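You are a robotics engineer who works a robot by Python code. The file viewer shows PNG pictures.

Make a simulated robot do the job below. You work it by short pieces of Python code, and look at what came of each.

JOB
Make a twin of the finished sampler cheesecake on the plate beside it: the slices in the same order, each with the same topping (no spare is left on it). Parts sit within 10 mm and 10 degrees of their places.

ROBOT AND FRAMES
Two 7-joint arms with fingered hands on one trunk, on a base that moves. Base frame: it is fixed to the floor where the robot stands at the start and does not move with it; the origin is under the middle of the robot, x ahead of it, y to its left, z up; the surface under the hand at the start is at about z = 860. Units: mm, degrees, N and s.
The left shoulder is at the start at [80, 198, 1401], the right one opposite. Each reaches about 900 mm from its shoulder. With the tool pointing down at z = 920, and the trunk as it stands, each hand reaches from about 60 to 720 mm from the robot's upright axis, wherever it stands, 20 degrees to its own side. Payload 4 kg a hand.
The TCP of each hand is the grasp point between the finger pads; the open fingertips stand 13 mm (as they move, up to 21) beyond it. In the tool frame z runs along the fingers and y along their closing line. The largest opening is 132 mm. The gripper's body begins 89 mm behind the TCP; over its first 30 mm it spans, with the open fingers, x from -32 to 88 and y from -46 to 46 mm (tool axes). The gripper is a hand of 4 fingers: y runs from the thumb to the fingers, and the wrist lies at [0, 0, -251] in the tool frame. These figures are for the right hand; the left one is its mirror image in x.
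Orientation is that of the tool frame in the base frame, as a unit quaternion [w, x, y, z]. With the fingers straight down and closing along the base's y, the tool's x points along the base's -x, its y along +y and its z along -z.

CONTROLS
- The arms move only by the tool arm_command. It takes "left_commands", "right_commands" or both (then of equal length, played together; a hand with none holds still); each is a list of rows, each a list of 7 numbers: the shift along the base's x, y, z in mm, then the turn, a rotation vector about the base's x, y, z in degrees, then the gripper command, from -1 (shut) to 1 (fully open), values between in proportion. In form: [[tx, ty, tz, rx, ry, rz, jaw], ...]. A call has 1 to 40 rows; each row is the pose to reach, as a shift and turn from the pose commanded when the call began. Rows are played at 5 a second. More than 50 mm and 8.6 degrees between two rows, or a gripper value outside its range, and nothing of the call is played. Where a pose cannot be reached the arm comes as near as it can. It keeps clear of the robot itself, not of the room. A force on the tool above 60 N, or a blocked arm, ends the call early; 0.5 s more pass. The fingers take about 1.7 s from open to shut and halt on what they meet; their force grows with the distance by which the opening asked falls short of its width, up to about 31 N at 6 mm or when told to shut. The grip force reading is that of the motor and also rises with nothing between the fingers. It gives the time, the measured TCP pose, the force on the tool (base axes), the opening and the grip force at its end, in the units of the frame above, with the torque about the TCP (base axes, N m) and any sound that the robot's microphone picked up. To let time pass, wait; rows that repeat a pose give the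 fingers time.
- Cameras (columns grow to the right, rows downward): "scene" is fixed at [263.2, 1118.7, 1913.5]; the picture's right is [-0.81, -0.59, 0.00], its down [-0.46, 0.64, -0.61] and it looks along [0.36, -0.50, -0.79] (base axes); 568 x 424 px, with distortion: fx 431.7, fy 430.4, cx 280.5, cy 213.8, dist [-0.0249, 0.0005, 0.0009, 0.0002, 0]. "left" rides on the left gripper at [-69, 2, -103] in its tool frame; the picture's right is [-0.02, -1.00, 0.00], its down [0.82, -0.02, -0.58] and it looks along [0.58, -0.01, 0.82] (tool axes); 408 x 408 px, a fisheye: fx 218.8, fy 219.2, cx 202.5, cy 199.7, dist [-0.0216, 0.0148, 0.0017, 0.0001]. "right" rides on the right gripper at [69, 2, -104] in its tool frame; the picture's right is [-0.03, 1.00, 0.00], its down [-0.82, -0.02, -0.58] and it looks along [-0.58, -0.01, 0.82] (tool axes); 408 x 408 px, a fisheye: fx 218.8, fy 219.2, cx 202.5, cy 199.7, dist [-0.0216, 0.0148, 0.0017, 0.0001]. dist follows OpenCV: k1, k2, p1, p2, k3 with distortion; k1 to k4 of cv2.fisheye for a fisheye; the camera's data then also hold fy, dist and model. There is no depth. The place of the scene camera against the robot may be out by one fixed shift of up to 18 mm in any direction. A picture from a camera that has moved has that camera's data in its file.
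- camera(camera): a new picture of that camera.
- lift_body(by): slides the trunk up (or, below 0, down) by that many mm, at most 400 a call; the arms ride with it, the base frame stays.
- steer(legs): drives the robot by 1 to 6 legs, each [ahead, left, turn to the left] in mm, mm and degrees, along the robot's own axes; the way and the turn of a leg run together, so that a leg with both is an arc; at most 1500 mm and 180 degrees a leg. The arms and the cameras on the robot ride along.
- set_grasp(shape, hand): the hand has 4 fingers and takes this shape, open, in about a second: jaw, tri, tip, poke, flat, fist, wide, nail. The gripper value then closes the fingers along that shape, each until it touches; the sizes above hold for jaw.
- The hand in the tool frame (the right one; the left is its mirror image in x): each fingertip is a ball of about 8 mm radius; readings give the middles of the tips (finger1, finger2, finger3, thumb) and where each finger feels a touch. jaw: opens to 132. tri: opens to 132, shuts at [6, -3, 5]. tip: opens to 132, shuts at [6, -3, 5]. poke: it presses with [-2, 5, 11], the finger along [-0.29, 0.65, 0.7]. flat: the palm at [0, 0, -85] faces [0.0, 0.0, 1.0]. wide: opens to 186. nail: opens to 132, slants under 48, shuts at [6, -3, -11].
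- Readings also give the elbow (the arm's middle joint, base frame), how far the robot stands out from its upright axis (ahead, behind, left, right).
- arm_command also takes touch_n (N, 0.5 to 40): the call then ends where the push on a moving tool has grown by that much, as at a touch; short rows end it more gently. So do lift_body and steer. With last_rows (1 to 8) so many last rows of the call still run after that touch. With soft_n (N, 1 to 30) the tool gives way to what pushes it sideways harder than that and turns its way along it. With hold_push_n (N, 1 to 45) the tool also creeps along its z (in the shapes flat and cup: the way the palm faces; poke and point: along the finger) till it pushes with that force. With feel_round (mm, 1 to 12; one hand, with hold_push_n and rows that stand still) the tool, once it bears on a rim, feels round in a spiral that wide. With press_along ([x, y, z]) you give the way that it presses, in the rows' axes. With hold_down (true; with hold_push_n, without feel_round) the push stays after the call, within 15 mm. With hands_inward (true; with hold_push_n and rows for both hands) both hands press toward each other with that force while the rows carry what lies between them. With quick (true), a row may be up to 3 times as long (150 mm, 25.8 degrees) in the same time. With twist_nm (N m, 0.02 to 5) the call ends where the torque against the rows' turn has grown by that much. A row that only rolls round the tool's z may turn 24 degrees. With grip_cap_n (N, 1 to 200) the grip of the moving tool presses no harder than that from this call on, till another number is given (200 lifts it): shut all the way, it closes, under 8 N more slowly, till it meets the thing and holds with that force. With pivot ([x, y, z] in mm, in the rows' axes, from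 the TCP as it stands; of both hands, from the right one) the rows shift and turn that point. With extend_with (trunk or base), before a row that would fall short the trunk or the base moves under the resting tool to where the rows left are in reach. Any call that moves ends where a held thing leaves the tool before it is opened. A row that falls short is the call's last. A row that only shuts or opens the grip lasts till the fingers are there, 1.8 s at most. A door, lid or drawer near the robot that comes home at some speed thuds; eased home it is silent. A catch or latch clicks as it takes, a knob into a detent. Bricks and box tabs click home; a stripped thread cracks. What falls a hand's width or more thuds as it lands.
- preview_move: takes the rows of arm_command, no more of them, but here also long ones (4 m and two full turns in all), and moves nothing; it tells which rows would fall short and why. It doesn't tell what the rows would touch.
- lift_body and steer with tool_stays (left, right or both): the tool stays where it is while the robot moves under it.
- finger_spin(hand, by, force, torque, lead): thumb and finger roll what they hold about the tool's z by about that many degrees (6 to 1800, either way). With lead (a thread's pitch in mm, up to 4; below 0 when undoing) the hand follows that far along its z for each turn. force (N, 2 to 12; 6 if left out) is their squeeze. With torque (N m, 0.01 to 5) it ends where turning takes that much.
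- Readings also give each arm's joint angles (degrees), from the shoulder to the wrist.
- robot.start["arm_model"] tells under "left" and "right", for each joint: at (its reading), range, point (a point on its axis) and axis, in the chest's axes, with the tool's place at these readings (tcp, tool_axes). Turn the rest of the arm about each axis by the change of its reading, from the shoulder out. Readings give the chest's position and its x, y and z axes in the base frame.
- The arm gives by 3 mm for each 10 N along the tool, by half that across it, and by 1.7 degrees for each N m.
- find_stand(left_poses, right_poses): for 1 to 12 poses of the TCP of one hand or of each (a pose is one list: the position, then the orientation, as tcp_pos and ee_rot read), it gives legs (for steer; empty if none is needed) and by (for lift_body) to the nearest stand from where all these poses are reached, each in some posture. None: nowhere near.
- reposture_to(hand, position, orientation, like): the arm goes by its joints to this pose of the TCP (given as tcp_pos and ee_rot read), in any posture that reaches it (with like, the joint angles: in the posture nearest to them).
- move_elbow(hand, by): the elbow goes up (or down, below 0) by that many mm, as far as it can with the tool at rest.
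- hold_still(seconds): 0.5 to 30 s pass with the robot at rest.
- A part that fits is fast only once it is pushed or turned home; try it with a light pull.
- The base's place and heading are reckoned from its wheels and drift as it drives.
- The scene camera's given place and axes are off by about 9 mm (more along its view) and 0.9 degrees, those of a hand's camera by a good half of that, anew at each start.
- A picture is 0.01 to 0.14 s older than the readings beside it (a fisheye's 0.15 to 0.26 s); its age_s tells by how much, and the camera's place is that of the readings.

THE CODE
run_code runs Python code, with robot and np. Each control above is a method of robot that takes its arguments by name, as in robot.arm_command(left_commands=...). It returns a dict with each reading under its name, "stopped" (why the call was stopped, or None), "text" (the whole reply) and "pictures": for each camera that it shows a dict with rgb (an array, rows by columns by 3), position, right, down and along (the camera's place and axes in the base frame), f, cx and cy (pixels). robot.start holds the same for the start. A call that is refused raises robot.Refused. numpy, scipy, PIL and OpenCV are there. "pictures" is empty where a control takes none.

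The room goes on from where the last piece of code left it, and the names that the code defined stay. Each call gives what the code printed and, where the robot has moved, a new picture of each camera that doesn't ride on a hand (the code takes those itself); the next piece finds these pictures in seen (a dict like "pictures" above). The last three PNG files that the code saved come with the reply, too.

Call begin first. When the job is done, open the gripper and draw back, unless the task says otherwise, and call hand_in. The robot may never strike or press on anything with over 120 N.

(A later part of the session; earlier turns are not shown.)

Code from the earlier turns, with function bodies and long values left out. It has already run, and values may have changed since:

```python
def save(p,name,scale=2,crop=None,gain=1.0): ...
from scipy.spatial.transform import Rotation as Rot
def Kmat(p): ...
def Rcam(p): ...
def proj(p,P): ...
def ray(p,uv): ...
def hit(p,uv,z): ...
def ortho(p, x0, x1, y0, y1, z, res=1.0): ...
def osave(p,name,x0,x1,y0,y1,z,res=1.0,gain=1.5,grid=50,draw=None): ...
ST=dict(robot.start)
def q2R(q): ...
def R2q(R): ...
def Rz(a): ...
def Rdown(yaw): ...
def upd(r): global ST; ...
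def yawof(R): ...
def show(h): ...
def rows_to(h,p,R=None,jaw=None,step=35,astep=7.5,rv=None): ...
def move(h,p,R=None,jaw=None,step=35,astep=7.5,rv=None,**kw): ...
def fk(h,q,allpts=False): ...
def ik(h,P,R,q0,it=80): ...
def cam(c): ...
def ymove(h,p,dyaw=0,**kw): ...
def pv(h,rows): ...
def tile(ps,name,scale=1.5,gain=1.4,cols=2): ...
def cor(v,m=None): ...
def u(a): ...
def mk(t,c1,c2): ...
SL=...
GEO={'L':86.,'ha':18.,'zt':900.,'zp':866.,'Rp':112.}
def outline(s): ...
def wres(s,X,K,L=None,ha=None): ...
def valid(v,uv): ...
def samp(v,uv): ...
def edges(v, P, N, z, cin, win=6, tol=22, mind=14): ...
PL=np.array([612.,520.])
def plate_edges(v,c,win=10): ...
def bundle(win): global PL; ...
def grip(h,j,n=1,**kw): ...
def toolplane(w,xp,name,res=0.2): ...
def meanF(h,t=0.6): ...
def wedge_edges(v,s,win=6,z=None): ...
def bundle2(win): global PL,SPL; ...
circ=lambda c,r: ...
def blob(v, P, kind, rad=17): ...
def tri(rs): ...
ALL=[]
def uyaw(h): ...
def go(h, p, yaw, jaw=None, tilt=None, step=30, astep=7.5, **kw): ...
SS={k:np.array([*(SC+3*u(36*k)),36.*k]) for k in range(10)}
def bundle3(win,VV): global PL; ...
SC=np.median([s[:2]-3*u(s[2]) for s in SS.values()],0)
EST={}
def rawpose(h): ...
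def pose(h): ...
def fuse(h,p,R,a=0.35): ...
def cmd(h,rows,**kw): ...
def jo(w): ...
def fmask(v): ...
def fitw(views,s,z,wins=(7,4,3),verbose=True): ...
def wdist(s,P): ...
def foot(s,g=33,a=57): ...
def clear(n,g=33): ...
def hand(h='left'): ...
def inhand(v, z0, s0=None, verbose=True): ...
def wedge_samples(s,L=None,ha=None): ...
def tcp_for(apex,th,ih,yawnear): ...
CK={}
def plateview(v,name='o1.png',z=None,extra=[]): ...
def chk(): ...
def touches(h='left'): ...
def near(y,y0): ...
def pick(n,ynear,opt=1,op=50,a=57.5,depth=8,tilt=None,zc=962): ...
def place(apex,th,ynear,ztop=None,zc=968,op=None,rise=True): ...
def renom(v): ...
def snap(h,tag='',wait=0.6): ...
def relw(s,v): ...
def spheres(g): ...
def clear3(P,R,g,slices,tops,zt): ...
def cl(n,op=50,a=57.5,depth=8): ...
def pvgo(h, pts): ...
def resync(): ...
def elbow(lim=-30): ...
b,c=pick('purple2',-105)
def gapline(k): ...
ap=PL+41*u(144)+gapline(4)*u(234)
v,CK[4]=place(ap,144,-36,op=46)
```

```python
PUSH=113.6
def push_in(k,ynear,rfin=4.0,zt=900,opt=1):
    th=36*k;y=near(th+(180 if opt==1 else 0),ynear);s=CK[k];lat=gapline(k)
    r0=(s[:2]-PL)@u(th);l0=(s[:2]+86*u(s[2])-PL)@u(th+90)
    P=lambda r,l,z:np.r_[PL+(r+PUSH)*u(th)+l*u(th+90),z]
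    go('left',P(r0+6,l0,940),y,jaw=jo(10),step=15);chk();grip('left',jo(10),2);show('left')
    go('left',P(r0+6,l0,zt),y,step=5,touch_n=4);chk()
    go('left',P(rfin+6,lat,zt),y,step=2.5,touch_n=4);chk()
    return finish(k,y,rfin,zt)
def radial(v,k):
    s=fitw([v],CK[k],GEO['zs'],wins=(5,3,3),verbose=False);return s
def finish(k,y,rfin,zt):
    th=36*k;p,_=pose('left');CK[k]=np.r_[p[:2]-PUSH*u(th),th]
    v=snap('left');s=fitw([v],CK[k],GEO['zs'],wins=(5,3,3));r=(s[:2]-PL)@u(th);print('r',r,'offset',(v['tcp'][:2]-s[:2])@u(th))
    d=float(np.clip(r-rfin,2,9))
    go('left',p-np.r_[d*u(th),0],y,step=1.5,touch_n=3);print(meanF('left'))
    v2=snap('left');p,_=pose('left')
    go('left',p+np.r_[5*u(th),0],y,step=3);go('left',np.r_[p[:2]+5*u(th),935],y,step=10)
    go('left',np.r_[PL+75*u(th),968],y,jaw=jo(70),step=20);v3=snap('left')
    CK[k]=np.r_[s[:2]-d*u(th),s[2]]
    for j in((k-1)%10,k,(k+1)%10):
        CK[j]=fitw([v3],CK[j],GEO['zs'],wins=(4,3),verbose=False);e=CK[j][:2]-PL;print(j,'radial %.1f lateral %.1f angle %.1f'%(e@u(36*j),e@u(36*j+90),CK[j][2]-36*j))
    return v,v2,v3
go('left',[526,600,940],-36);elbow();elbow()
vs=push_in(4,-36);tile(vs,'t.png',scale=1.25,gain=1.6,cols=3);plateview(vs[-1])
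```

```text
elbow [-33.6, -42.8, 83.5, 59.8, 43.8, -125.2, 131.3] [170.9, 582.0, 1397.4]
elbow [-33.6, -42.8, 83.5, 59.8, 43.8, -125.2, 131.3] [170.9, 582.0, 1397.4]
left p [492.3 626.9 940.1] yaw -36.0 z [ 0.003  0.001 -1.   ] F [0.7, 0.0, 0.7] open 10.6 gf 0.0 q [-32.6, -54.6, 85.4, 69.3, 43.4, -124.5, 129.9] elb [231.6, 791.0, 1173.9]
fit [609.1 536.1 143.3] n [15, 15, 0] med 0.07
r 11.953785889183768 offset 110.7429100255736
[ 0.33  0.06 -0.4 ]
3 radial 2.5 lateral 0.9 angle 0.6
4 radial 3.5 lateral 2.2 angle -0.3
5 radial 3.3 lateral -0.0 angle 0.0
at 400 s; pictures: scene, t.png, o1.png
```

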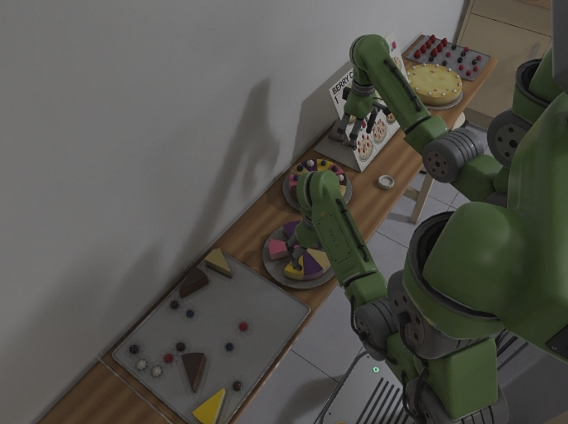

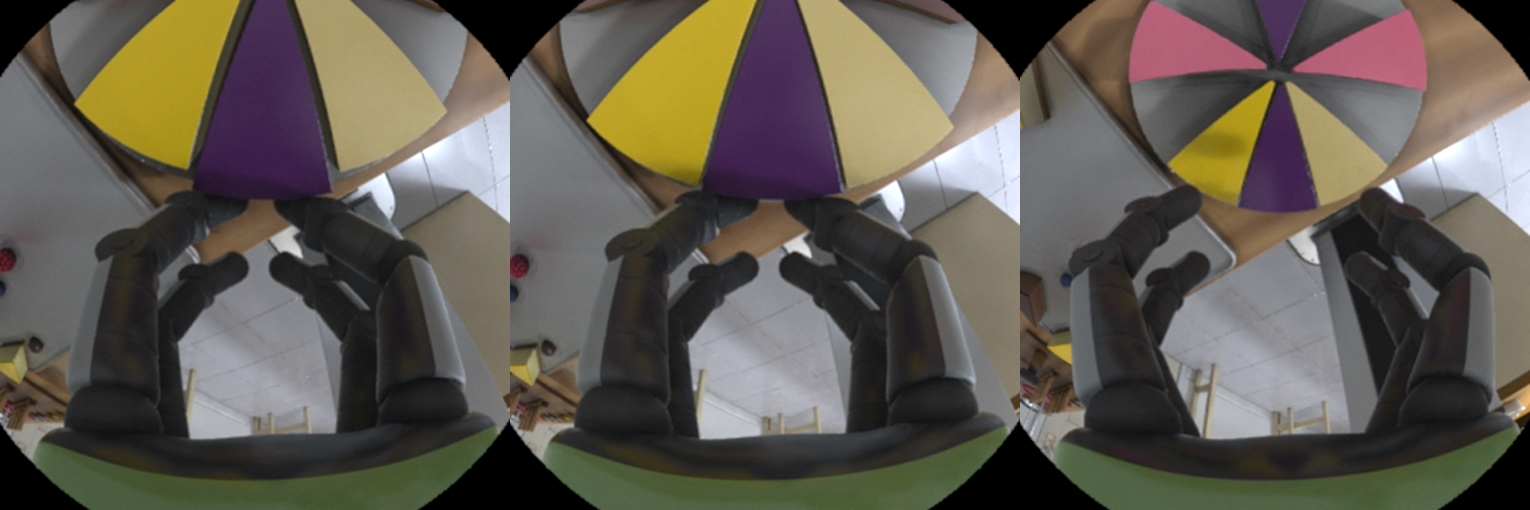

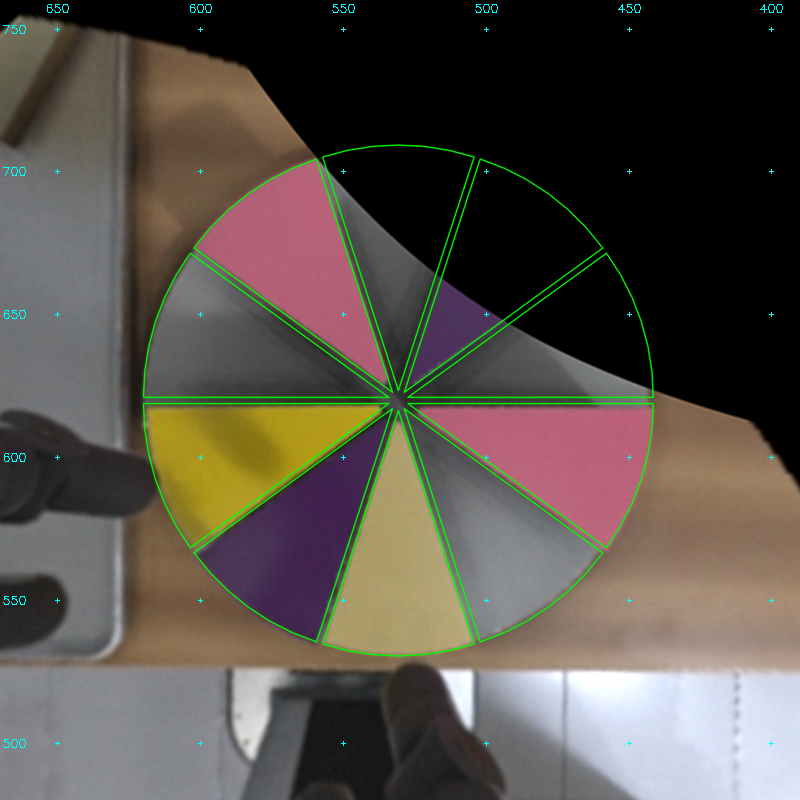

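```python
PUSH=112
print(cl('brown2'))
go('left',[640,760,968],-130,jaw=jo(50));chk()
b,c=pick('brown2',-228);show('left')
go('left',[620,720,968],-275,step=22);chk();show('left')
ap=PL+41*u(216)+gapline(6)*u(306)
v,CK[6]=place(ap,216,-324,op=46);del SL['brown2'];show('left');plateview(v)
tile([b,c],'t.png',scale=1.2,gain=1.7)
```

```text
[('brown2', 5.2), ('choc1', 8.0), ('rasp1', 11.5), ('mer2', 32.1)]
fit [608.6 988.3 -47.9] n [17, 15, 0] med 0.06
 tips [[-18.4, 24.5, 4.7], [17.5, 5.8, 5.4], [18.0, -6.3, 5.6], [-17.7, -26.3, 5.3]] open 22.7 gf 6.2 F [-0.4, 0.6, 0.1] ['left_touch: [[-16.7, 18.0, 4.7], -, -, [-16.7, -21.1, 4.9]]']
fit [609.5 987.5 -48. ] n [7, 10, 0] med 0.07
fit [610.7 988.3 -48.3] n [9, 11, 0] med 0.05
 tips [[-18.4, 24.5, 4.7], [17.5, 5.8, 5.4], [18.0, -6.3, 5.6], [-17.7, -26.3, 5.3]] open 22.6 gf 6.1 F [-0.9, -0.1, -1.3] ['left_touch: [[-17.0, 17.9, 5.0], -, -, [-16.6, -20.3, 4.8]]']
in hand [ 74.7  -1.3 179.7] [ 74.7  -1.2 179.8]
left p [659.8 931.9 962. ] yaw 131.9 z [ 0.001 -0.001 -1.   ] F [-0.9, -0.1, -1.3] open 22.6 gf 6.1 q [20.2, -0.2, 42.7, 70.1, 59.7, -147.3, -98.9] elb [381.7, 829.5, 1127.0]
left p [619.9 719.7 968.3] yaw 85.0 z [-0.001  0.    -1.   ] F [-0.4, -0.5, -0.4] open 22.6 gf 6.2 q [-9.7, -16.6, 53.0, 77.3, 62.0, -150.4, -113.5] elb [329.4, 766.8, 1130.8]
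fit [585.8 506.4 216.1] n [10, 10, 0] med 0.08
STOPPED: stopped in row 10 (left hand): the force on the tool changed by as much as was asked; the commanded pose now lies on the row's line, as far along as the tool got
down at -0.8076796097305987
[-0.31 -0.4   1.31]
 tips [[-17.6, 30.8, 4.0], [17.2, 31.7, 5.5], [18.9, -29.8, 6.2], [-18.4, -30.1, 4.7]] open 46.1 gf 0.1 F [-1.3, -0.8, -0.5] []
fit [587.7 509.9 216.6] n [11, 13, 0] med 0.16
err [1.2 2.9 0.6]
left p [525.8 464.9 964.2] yaw 36.3 z [-0.002 -0.002 -1.   ] F [0.3, 0.7, -0.1] open 45.9 gf 0.0 q [-48.9, -5.8, 47.5, 69.8, 58.0, -145.0, -127.1] elb [327.3, 690.8, 1138.6]
at 435 s; pictures: scene, o1.png, t.png
```

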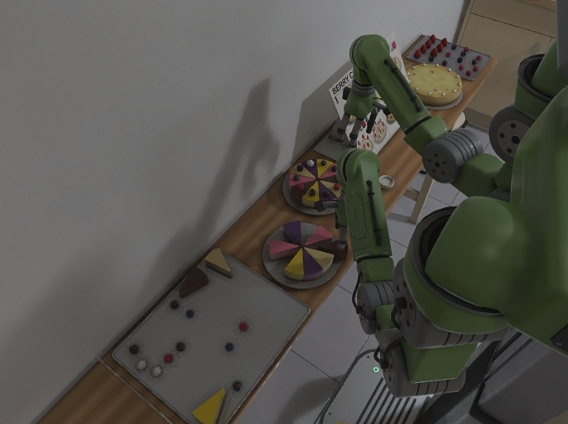

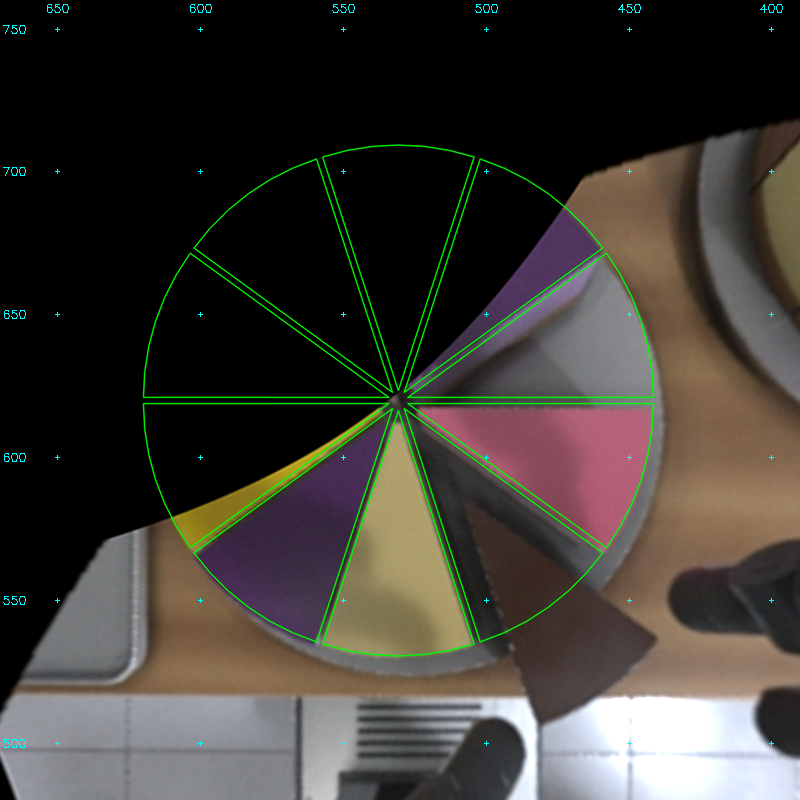

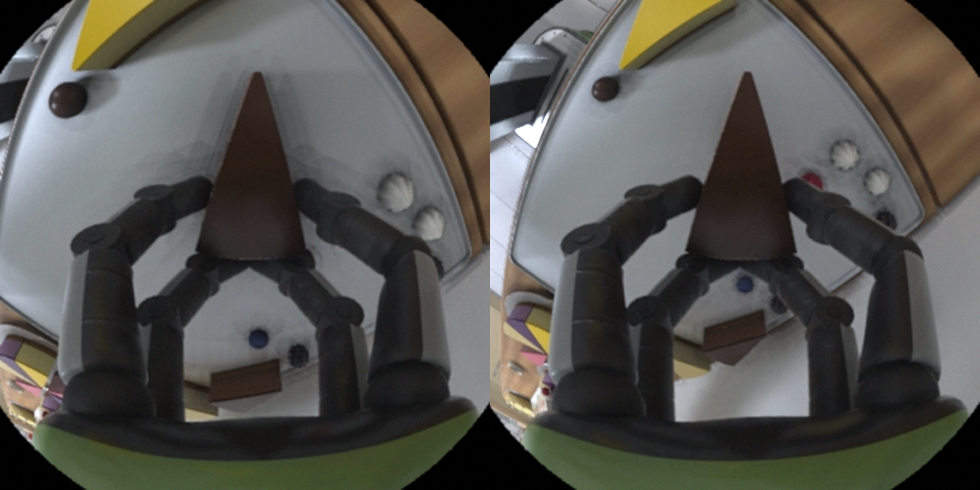

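```python
CK[6]=np.r_[ap*0.6+0.4*CK[6][:2],216]
vs=push_in(6,-324);tile(vs,'t.png',scale=1.25,gain=1.6,cols=3);plateview(vs[-1])
```

```text
left p [491.7 438.8 940.5] yaw 36.1 z [-0.001 -0.002 -1.   ] F [-1.0, 0.2, 0.0] open 9.7 gf 0.1 q [-54.8, -5.4, 43.8, 70.1, 53.4, -139.0, -125.8] elb [315.3, 684.2, 1130.3]
fit [619.  528.4 215.8] n [15, 13, 0] med 0.04
r 2.1888537836684656 offset 119.6851249117545
[-0.33  0.13  0.  ]
5 radial 3.3 lateral -0.6 angle -0.1
6 radial -1.6 lateral -1.1 angle -0.2
7 radial 2.6 lateral -1.3 angle -0.3
at 449 s; pictures: scene, t.png, o1.png
```

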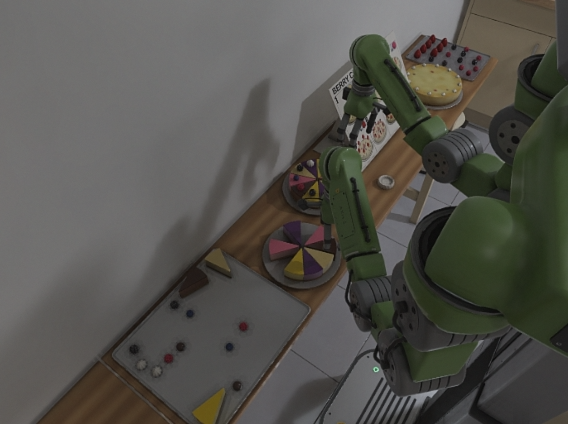

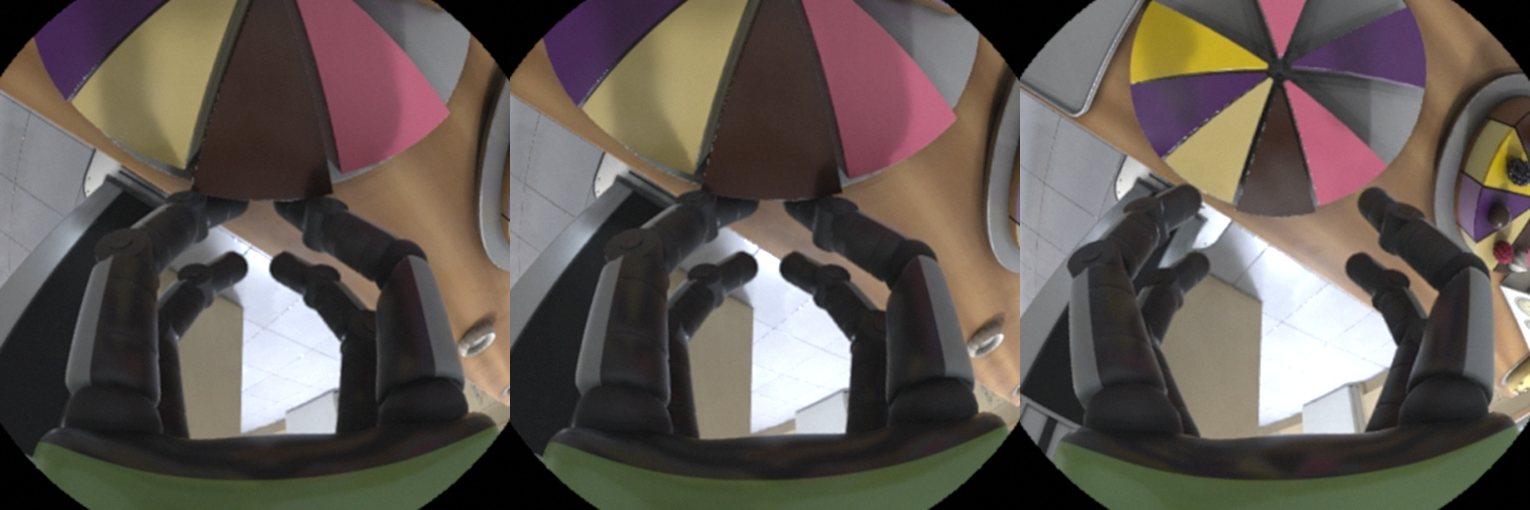

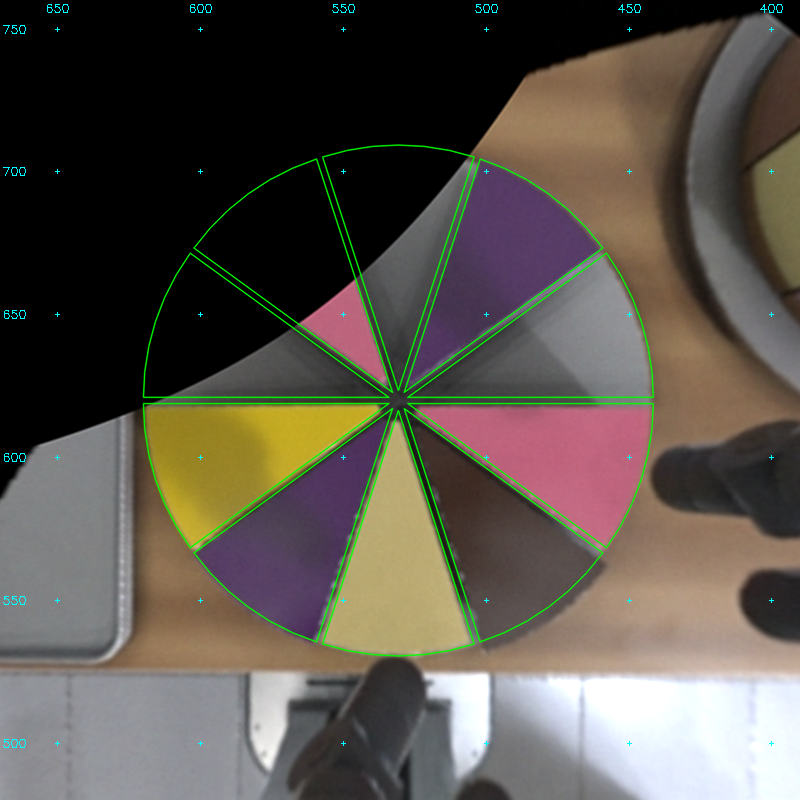

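```python
def push2(k,ynear,r0,l0=None,rfin=3.6,zt=900,off=111.0):
    th=36*k;y=near(th+180,ynear);lat=gapline(k);l0=lat if l0 is None else l0
    P=lambda r,l,z:np.r_[PL+(r+off)*u(th)+l*u(th+90),z]
    go('left',P(r0+7,l0,940),y,jaw=jo(10),step=15);chk();grip('left',jo(10),2);show('left')
    go('left',P(r0+7,l0,zt),y,step=5,touch_n=4);chk()
    if r0>rfin+8: go('left',P(rfin+6,lat,zt),y,step=2.5,touch_n=4);chk()
    v=snap('left')
    go('left',P(rfin,lat,zt),y,step=1.5,touch_n=3);print(meanF('left'))
    v2=snap('left');p,_=pose('left');print('r tcp',(p[:2]-PL)@u(th))
    go('left',p+np.r_[5*u(th),0],y,step=3);go('left',np.r_[p[:2]+5*u(th),935],y,step=10)
    go('left',np.r_[PL+75*u(th),968],y,jaw=jo(70),step=20);v3=snap('left')
    CK[k]=np.r_[PL+rfin*u(th)+lat*u(th+90),th]
    return v,v2,v3
vs=push2(6,-324,9);tile(vs,'t.png',scale=1.25,gain=1.6,cols=3);plateview(vs[-1])
```

```text
left p [516.7 456.2 940.1] yaw 35.9 z [ 0.004 -0.    -1.   ] F [0.3, -0.3, -1.3] open 10.7 gf 0.0 q [-50.9, -5.6, 44.0, 69.9, 52.3, -138.1, -131.0] elb [321.3, 691.9, 1130.5]
[-1.17 -0.28  0.43]
r tcp 114.84201654554298
at 461 s; pictures: scene, t.png, o1.png
```

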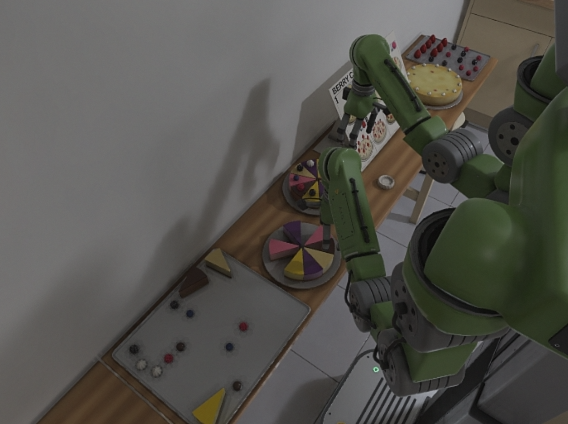

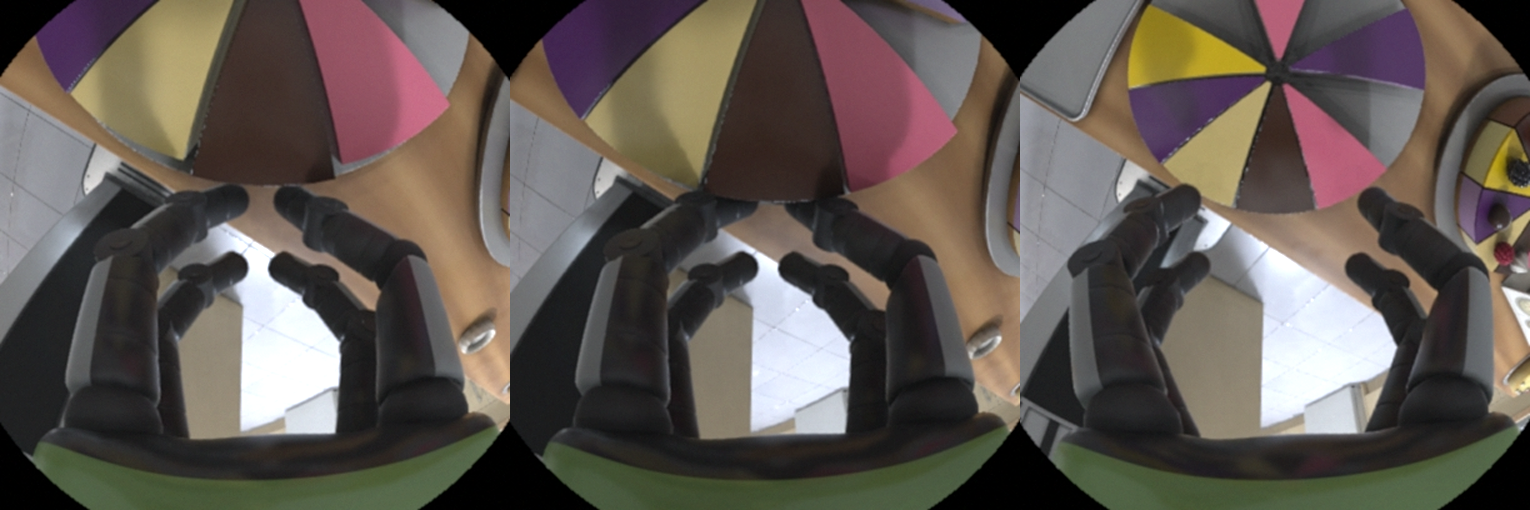

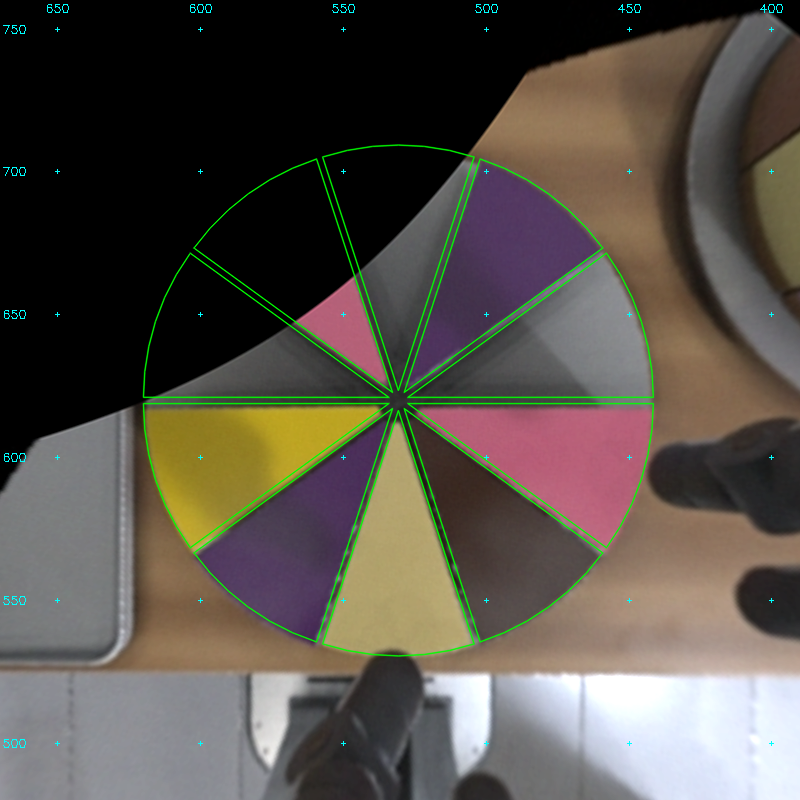

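```python
print(cl('yellow1'))
go('left',[630,760,970],-200,jaw=jo(50));chk();go('left',[600,950,968],-100);chk();show('left')
b,c=pick('yellow1',-88);show('left')
go('left',[630,800,968],-150,step=22);chk();show('left')
ap=PL+41*u(288)+gapline(8)*u(18);print(gapline(8))
v,CK[8]=place(ap,288,-252,op=46);del SL['yellow1'];show('left');plateview(v)
tile([b,c],'t.png',scale=1.2,gain=1.7)
```

```text
[('yellow1', 5.2), ('choc2', 63.1), ('mer2', 102.0), ('rasp1', 107.8)]
left p [599.5 949.4 968.3] yaw -100.0 z [-0.001 -0.001 -1.   ] F [-0.2, 0.3, -0.2] open 49.6 gf 0.1 q [25.8, -27.4, 82.5, 48.6, 47.7, -130.7, 11.5] elb [320.4, 815.2, 1180.7]
fit [551.8 939.4  92.3] n [14, 18, 1] med 0.07
 tips [[-17.3, 26.4, 5.1], [17.5, 5.9, 5.3], [17.7, -5.3, 4.3], [-18.2, -23.6, 4.8]] open 20.7 gf 5.7 F [-0.3, 0.8, -0.3] ['left_touch: [[-17.1, 19.8, 5.1], -, -, [-17.9, -18.2, 5.3]]']
fit [552.  940.3  92.3] n [8, 9, 0] med 0.07
fit [552.4 941.8  92.5] n [7, 7, 0] med 0.01
 tips [[-17.6, 24.7, 4.5], [17.5, 5.9, 5.3], [17.7, -5.3, 4.3], [-19.1, -22.9, 5.7]] open 20.8 gf 5.9 F [-0.5, -0.3, -0.2] ['left_touch: [[-17.1, 20.0, 4.9], -, -, [-17.2, -18.4, 4.9]]']
in hand [ 74.8   1.2 180.2] [ 72.9   1.3 180.3]
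left p [ 548.3 1014.5  963. ] yaw -87.8 z [ 0.002 -0.002 -1.   ] F [-0.5, -0.3, -0.2] open 20.8 gf 5.9 q [38.0, -30.1, 83.7, 49.3, 46.7, -129.0, 10.4] elb [307.2, 827.6, 1179.7]
left p [629.9 799.6 967.4] yaw -150.0 z [ 0.001  0.001 -1.   ] F [0.0, 0.9, -1.0] open 20.8 gf 5.6 q [2.4, -28.9, 81.6, 51.7, 47.6, -131.2, -14.8] elb [322.0, 784.7, 1176.2]
-0.840643363008096
fit [632.  490.7 288.7] n [3, 4, 0] med 0.05
STOPPED: stopped in row 4 (left hand): the force on the tool changed by as much as was asked; the commanded pose now lies on the row's line, as far along as the tool got
down at 6.766196410816292
Traceback (most recent call last):
  File "code50", line 7, in <module>
    v,CK[8]=place(ap,288,-252,op=46);del SL['yellow1'];show('left');plateview(v)
            ~~~~~^^^^^^^^^^^^^^^^^^^
  File "code24", line 51, in place
    assert abs(pose('left')[0][2]-z)<4.5
           ^^^^^^^^^^^^^^^^^^^^^^^^^^^^^
AssertionError
at 494 s; pictures: scene
```

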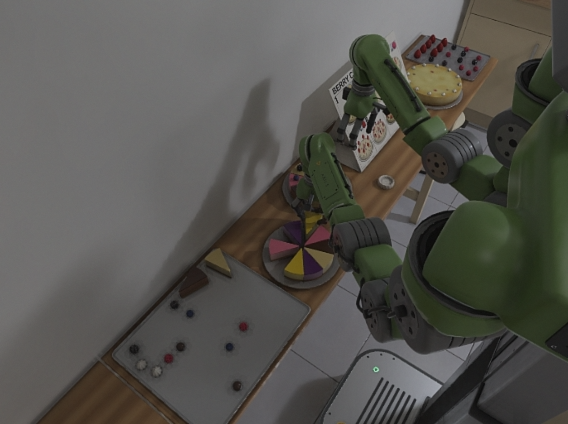

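```python
print(meanF('left',1.5),ST['left_torque']);hand();show('left');v=snap('left');r_=snap('right')
tile([b,c,ALL[-3],v],'t.png',scale=1.6,gain=1.7);save(r_,'r.png',2,gain=1.6)
```

```text
[-0.27  0.32  0.93] [0.08, 0.05, -0.02]
 tips [[-17.6, 24.7, 4.5], [17.5, 5.9, 5.3], [17.7, -5.3, 4.3], [-17.8, -23.5, 5.1]] open 20.7 gf 5.7 F [0.1, 0.8, 1.3] ['left_touch: [[-16.8, 20.1, 4.7], -, -, [-16.3, -16.7, 5.0]]']
left p [655.1 422.5 912.5] yaw 108.0 z [-0.002  0.001 -1.   ] F [0.1, 0.8, 1.3] open 20.7 gf 5.7 q [-41.6, 24.6, 35.7, 31.1, 36.3, -111.5, -84.3] elb [422.6, 623.2, 1194.7]
at 497 s; pictures: scene, t.png, r.png
```

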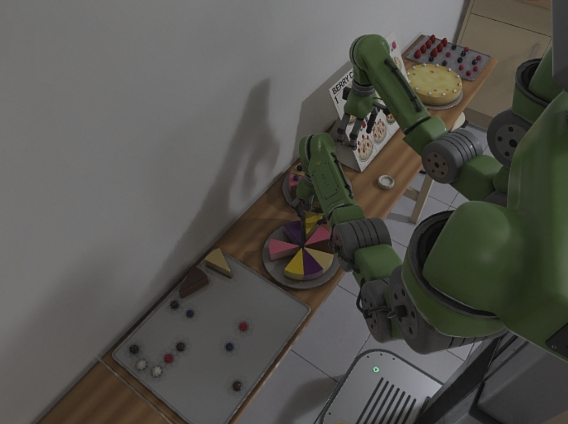

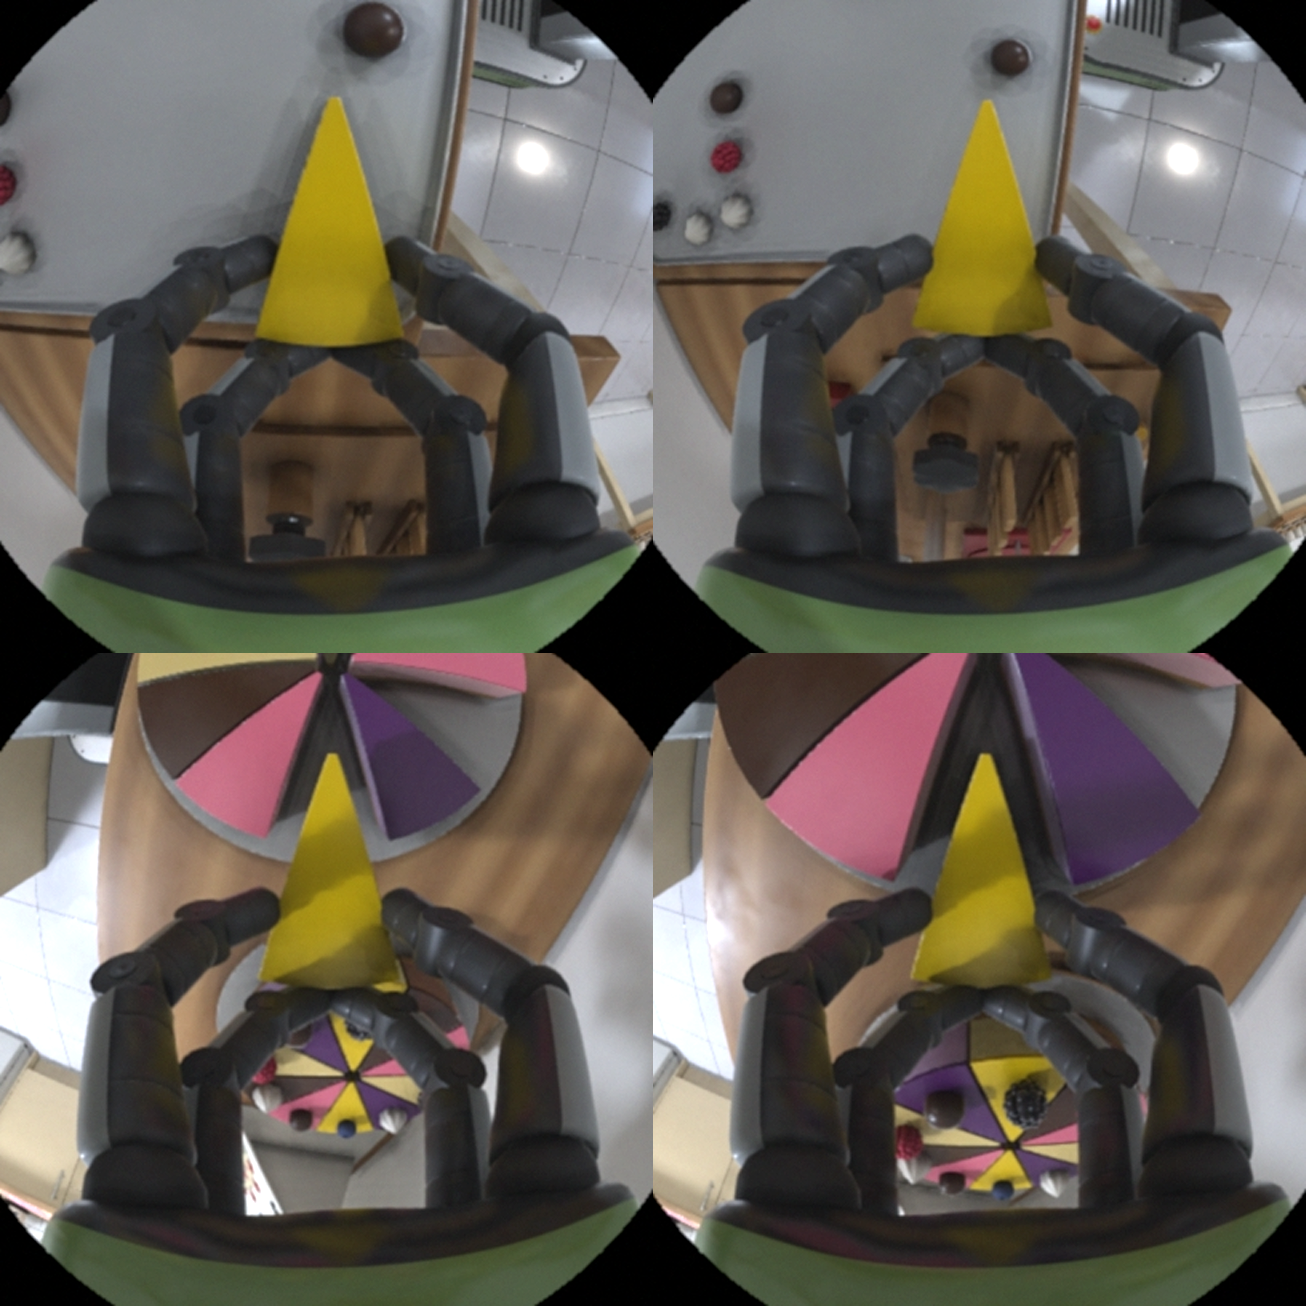

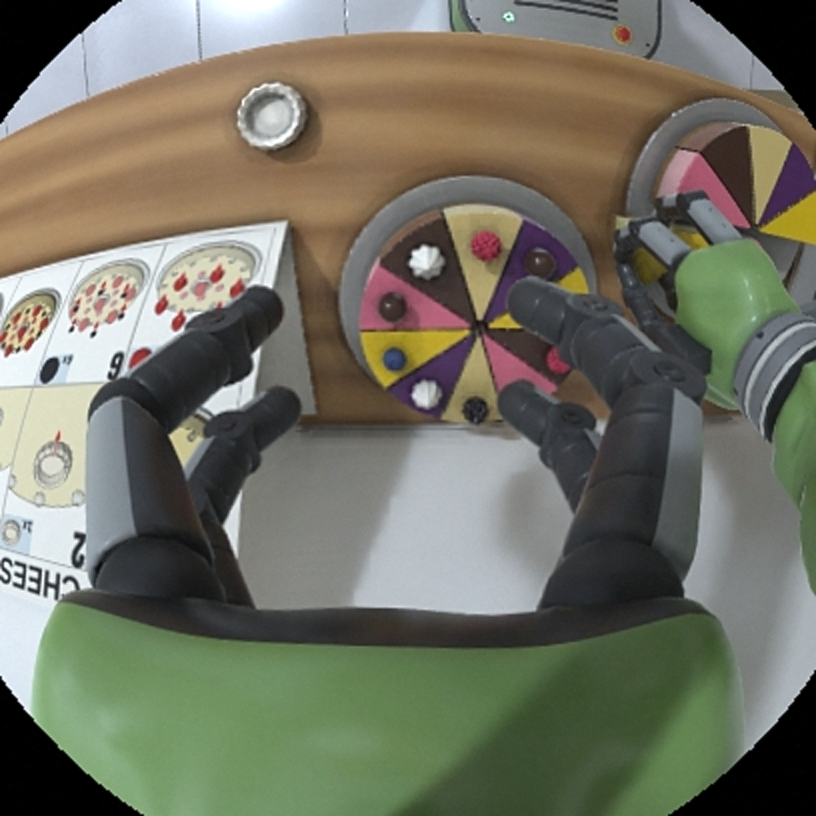

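```python
y=uyaw('left')
grip('left',jo(46),3);hand()
p,R=pose('left');go('left',p+[0,0,22],y,step=6);go('left',p+[0,0,56],y,step=15)
v=snap('left');CK[8]=fitw([v],[*ap,288],GEO['zs']);print(ap);del SL['yellow1'];plateview(v)
# wide, slightly leaned hand as a pusher: the outer two fingers low, the inner two above the cake
def Tx(a): return Rot.from_euler('x',a,degrees=True).as_matrix()
th=288
for yw in(-162,-342):
  for ta in(12,-12):
    R=Rdown(yw)@Tx(ta);tips=np.array([[0,74,5],[0,-74,5]])@R.T
    print(yw,ta,[(round(t[:2]@u(th),1),round(t[2],1)) for t in tips])
```

```text
tips [[-18.0, 31.2, 5.0], [18.4, 31.4, 5.0], [17.6, -30.9, 4.5], [-17.9, -31.1, 4.8]] open 46.1 gf 0.0 F [-0.5, 0.0, -0.3] []
fit [630.8 493.3 287.9] n [17, 12, 0] med 0.04
[631.8796749  491.49023871]
-162 12 [(np.float64(71.3), np.float64(-20.3)), (np.float64(-73.4), np.float64(10.5))]
-162 -12 [(np.float64(73.4), np.float64(10.5)), (np.float64(-71.3), np.float64(-20.3))]
-342 12 [(np.float64(-71.3), np.float64(-20.3)), (np.float64(73.4), np.float64(10.5))]
-342 -12 [(np.float64(-73.4), np.float64(10.5)), (np.float64(71.3), np.float64(-20.3))]
at 501 s; pictures: scene, o1.png
```

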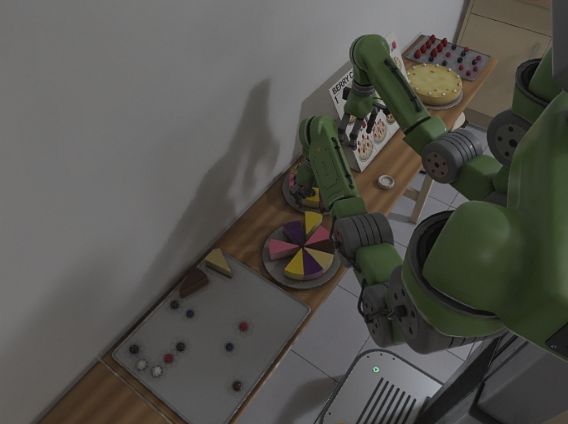

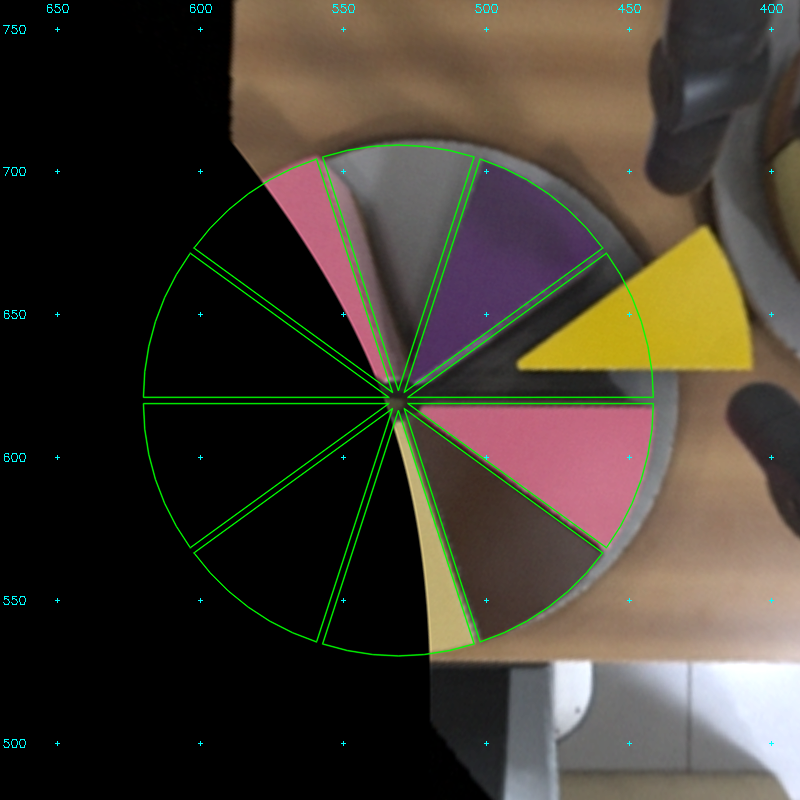

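```python
th=288;yw=-162;T=Tx(14);R=Rdown(yw)@T;tip=R@np.array([0,74,5]);lat=gapline(8)
def PW(r,l,z): return np.r_[PL+(r+92)*u(th)+l*u(th+90),z]-tip
l0=(CK[8][:2]+86*u(CK[8][2])-PL)@u(th+90);r0=(CK[8][:2]-PL)@u(th);print(r0,l0,lat)
samp_sl={('s',k):SS[k] for k in SS}
samp_tp={'mer%d'%k:np.r_[SC+67*u(36*k),922] for k in range(10)}
print(clear3(PW(r0+7,l0,895),R,74,{**CK,**samp_sl},samp_tp,912.3),clear3(PW(3.6,lat,895),R,74,CK,{},912.3))
go('left',PW(r0+7,l0,960),yw,tilt=T,jaw=1,step=20);chk();grip('left',1,2);show('left');hand()
go('left',PW(r0+7,l0,925),yw,tilt=T,step=10);chk()
v=snap('left');r_=snap('right');tile([v,r_],'t.png',scale=1.8,gain=1.6)
```

```text
38.9702615470746 -1.4340528190175614 -0.840643363008096
[(8, 6.5), (1, 10.2), (5, 10.2), (6, 11.0)] [(8, -9.0), (9, 6.4), (7, 8.4), (4, 10.2)]
left p [640.  465.7 982.1] yaw -162.0 z [-0.076  0.234 -0.969] F [-0.2, 0.0, 0.4] open 132.1 gf 0.0 q [-42.5, 26.9, 56.2, 6.7, 38.4, -127.9, 15.1] elb [430.1, 613.2, 1265.5]
 tips [[-18.0, 73.9, 6.7], [18.0, 73.5, 5.2], [17.8, -73.9, 4.4], [-18.5, -73.8, 7.1]] open 132.1 gf 0.0 F [-0.2, 0.0, 0.4] []
at 507 s; pictures: scene, t.png
```

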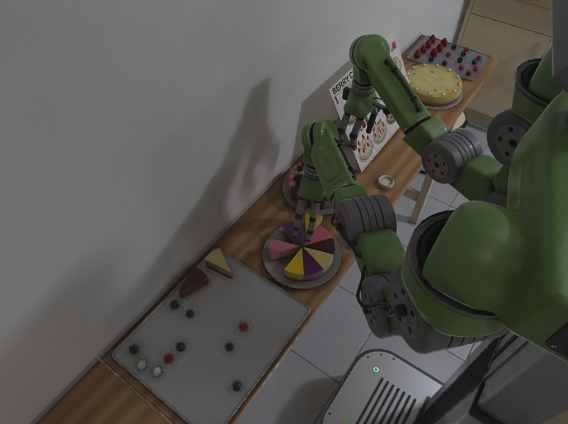

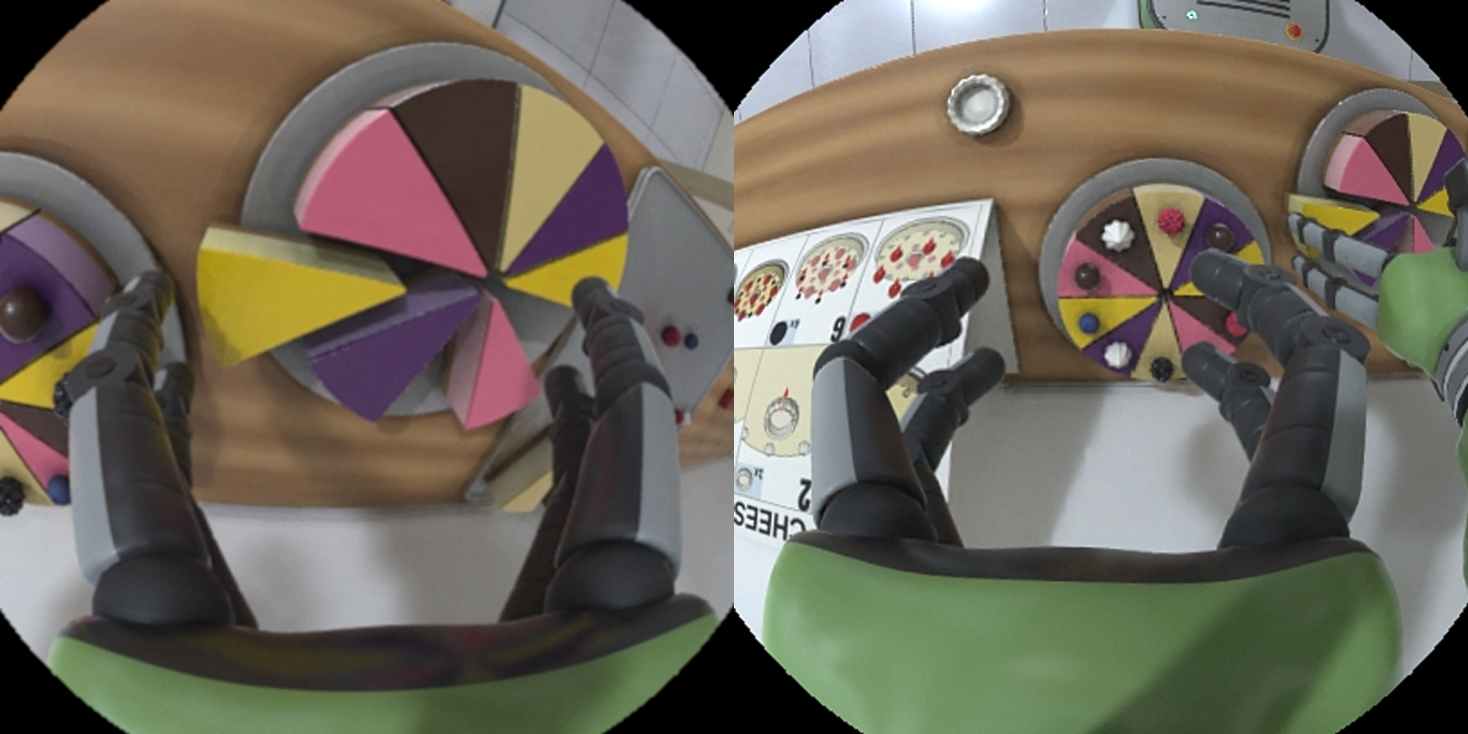

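```python
go('left',PW(r0+7,l0,896),yw,tilt=T,step=4,touch_n=3.5);chk();hand()
go('left',PW(10,lat,896),yw,tilt=T,step=2.5,touch_n=4);chk();hand()
v=snap('left');s=fitw([v],[*(PL+10*u(288)),288],GEO['zs']);r=(s[:2]-PL)@u(288);print(r)
plateview(v)
```

```text
tips [[-18.0, 73.9, 6.7], [18.0, 73.5, 5.2], [17.8, -73.9, 4.4], [-18.5, -73.8, 7.1]] open 132.1 gf 0.0 F [0.3, -0.3, 0.3] []
 tips [[-18.0, 73.9, 6.7], [18.0, 73.5, 5.2], [17.8, -73.9, 4.4], [-18.5, -73.8, 7.1]] open 132.1 gf 0.0 F [-0.2, 0.4, -0.3] []
fit [621.1 520.  288.8] n [13, 14, 0] med 0.07
10.601698890275372
at 513 s; pictures: scene, o1.png
```

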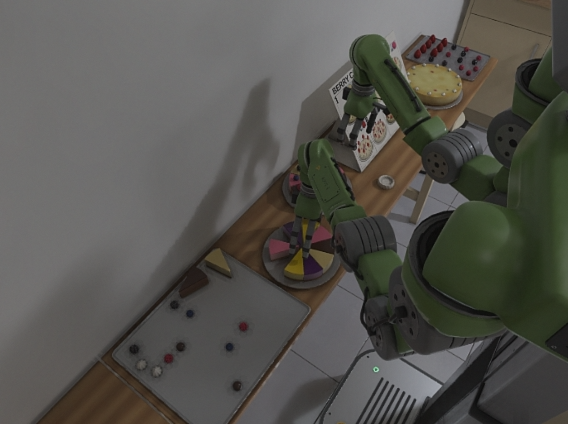

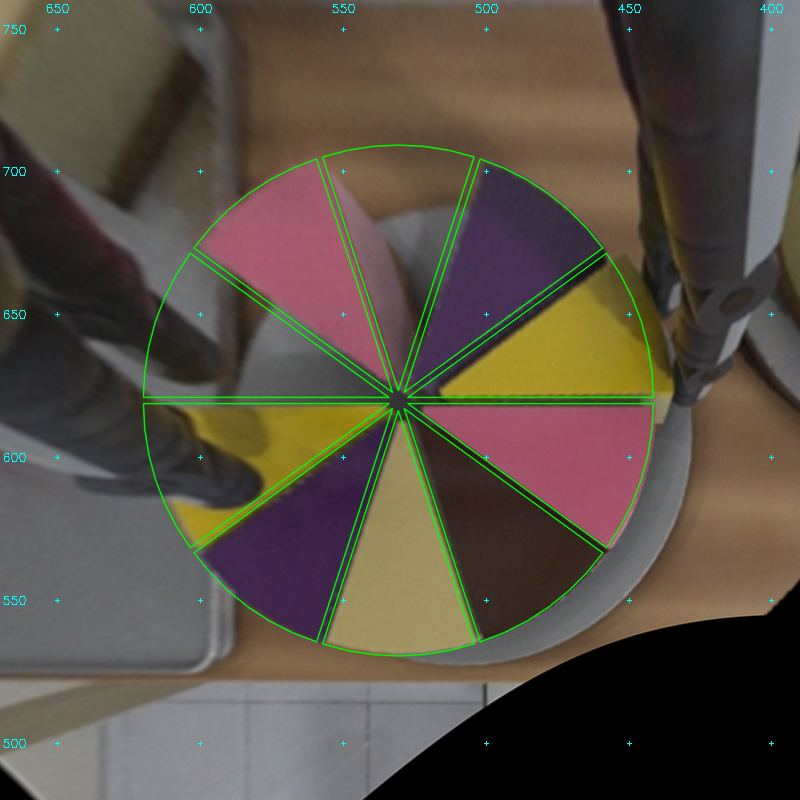

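```python
go('left',PW(3.8,lat,896),yw,tilt=T,step=1.5,touch_n=3);print(meanF('left'))
go('left',PW(10,lat,896),yw,tilt=T,step=3);go('left',PW(10,lat,945),yw,tilt=T,step=10);chk()
go('left',[660,531,985],-180);v=snap('left');plateview(v)
CK[8]=fitw([v],[*(PL+4*u(288)),288],GEO['zs'],wins=(4,3))
go('left',[750,740,975],-180);v=snap('left');show('left')
for n in SL: SL[n]=fitw([v],SL[n],GEO['zt']);print(n,cl(n))
osave(cor(v),'o2.png',680,880,630,880,GEO['zt'],0.3,1.7,grid=20,draw=[outline(s) for s in SL.values()])
save(v,'a.png',2,gain=1.7)
```

```text
[ 0.15 -0.4  -0.25]
fit [619.6 526.9 288.9] n [13, 13, 0] med 0.05
left p [750.5 740.2 974. ] yaw -179.9 z [-0.002  0.002 -1.   ] F [0.2, 0.1, 0.4] open 132.1 gf 0.0 q [-4.8, 7.7, 65.8, 24.7, 41.8, -121.7, -43.4] elb [443.6, 766.6, 1215.8]
fit [802.3 828.7 -91.3] n [12, 0, 7] med 0.33
brown1 [('wall', -12.8), ('brown1', 5.2), ('cream2', 17.8), ('blue1', 60.4)]
fit [730.  703.5 -11.1] n [17, 18, 7] med 0.11
cream2 [('brown1', 1.0), ('cream2', 5.2), ('wall', 7.5), ('black2', 102.6)]
at 523 s; pictures: scene, o1.png, o2.png, a.png
```

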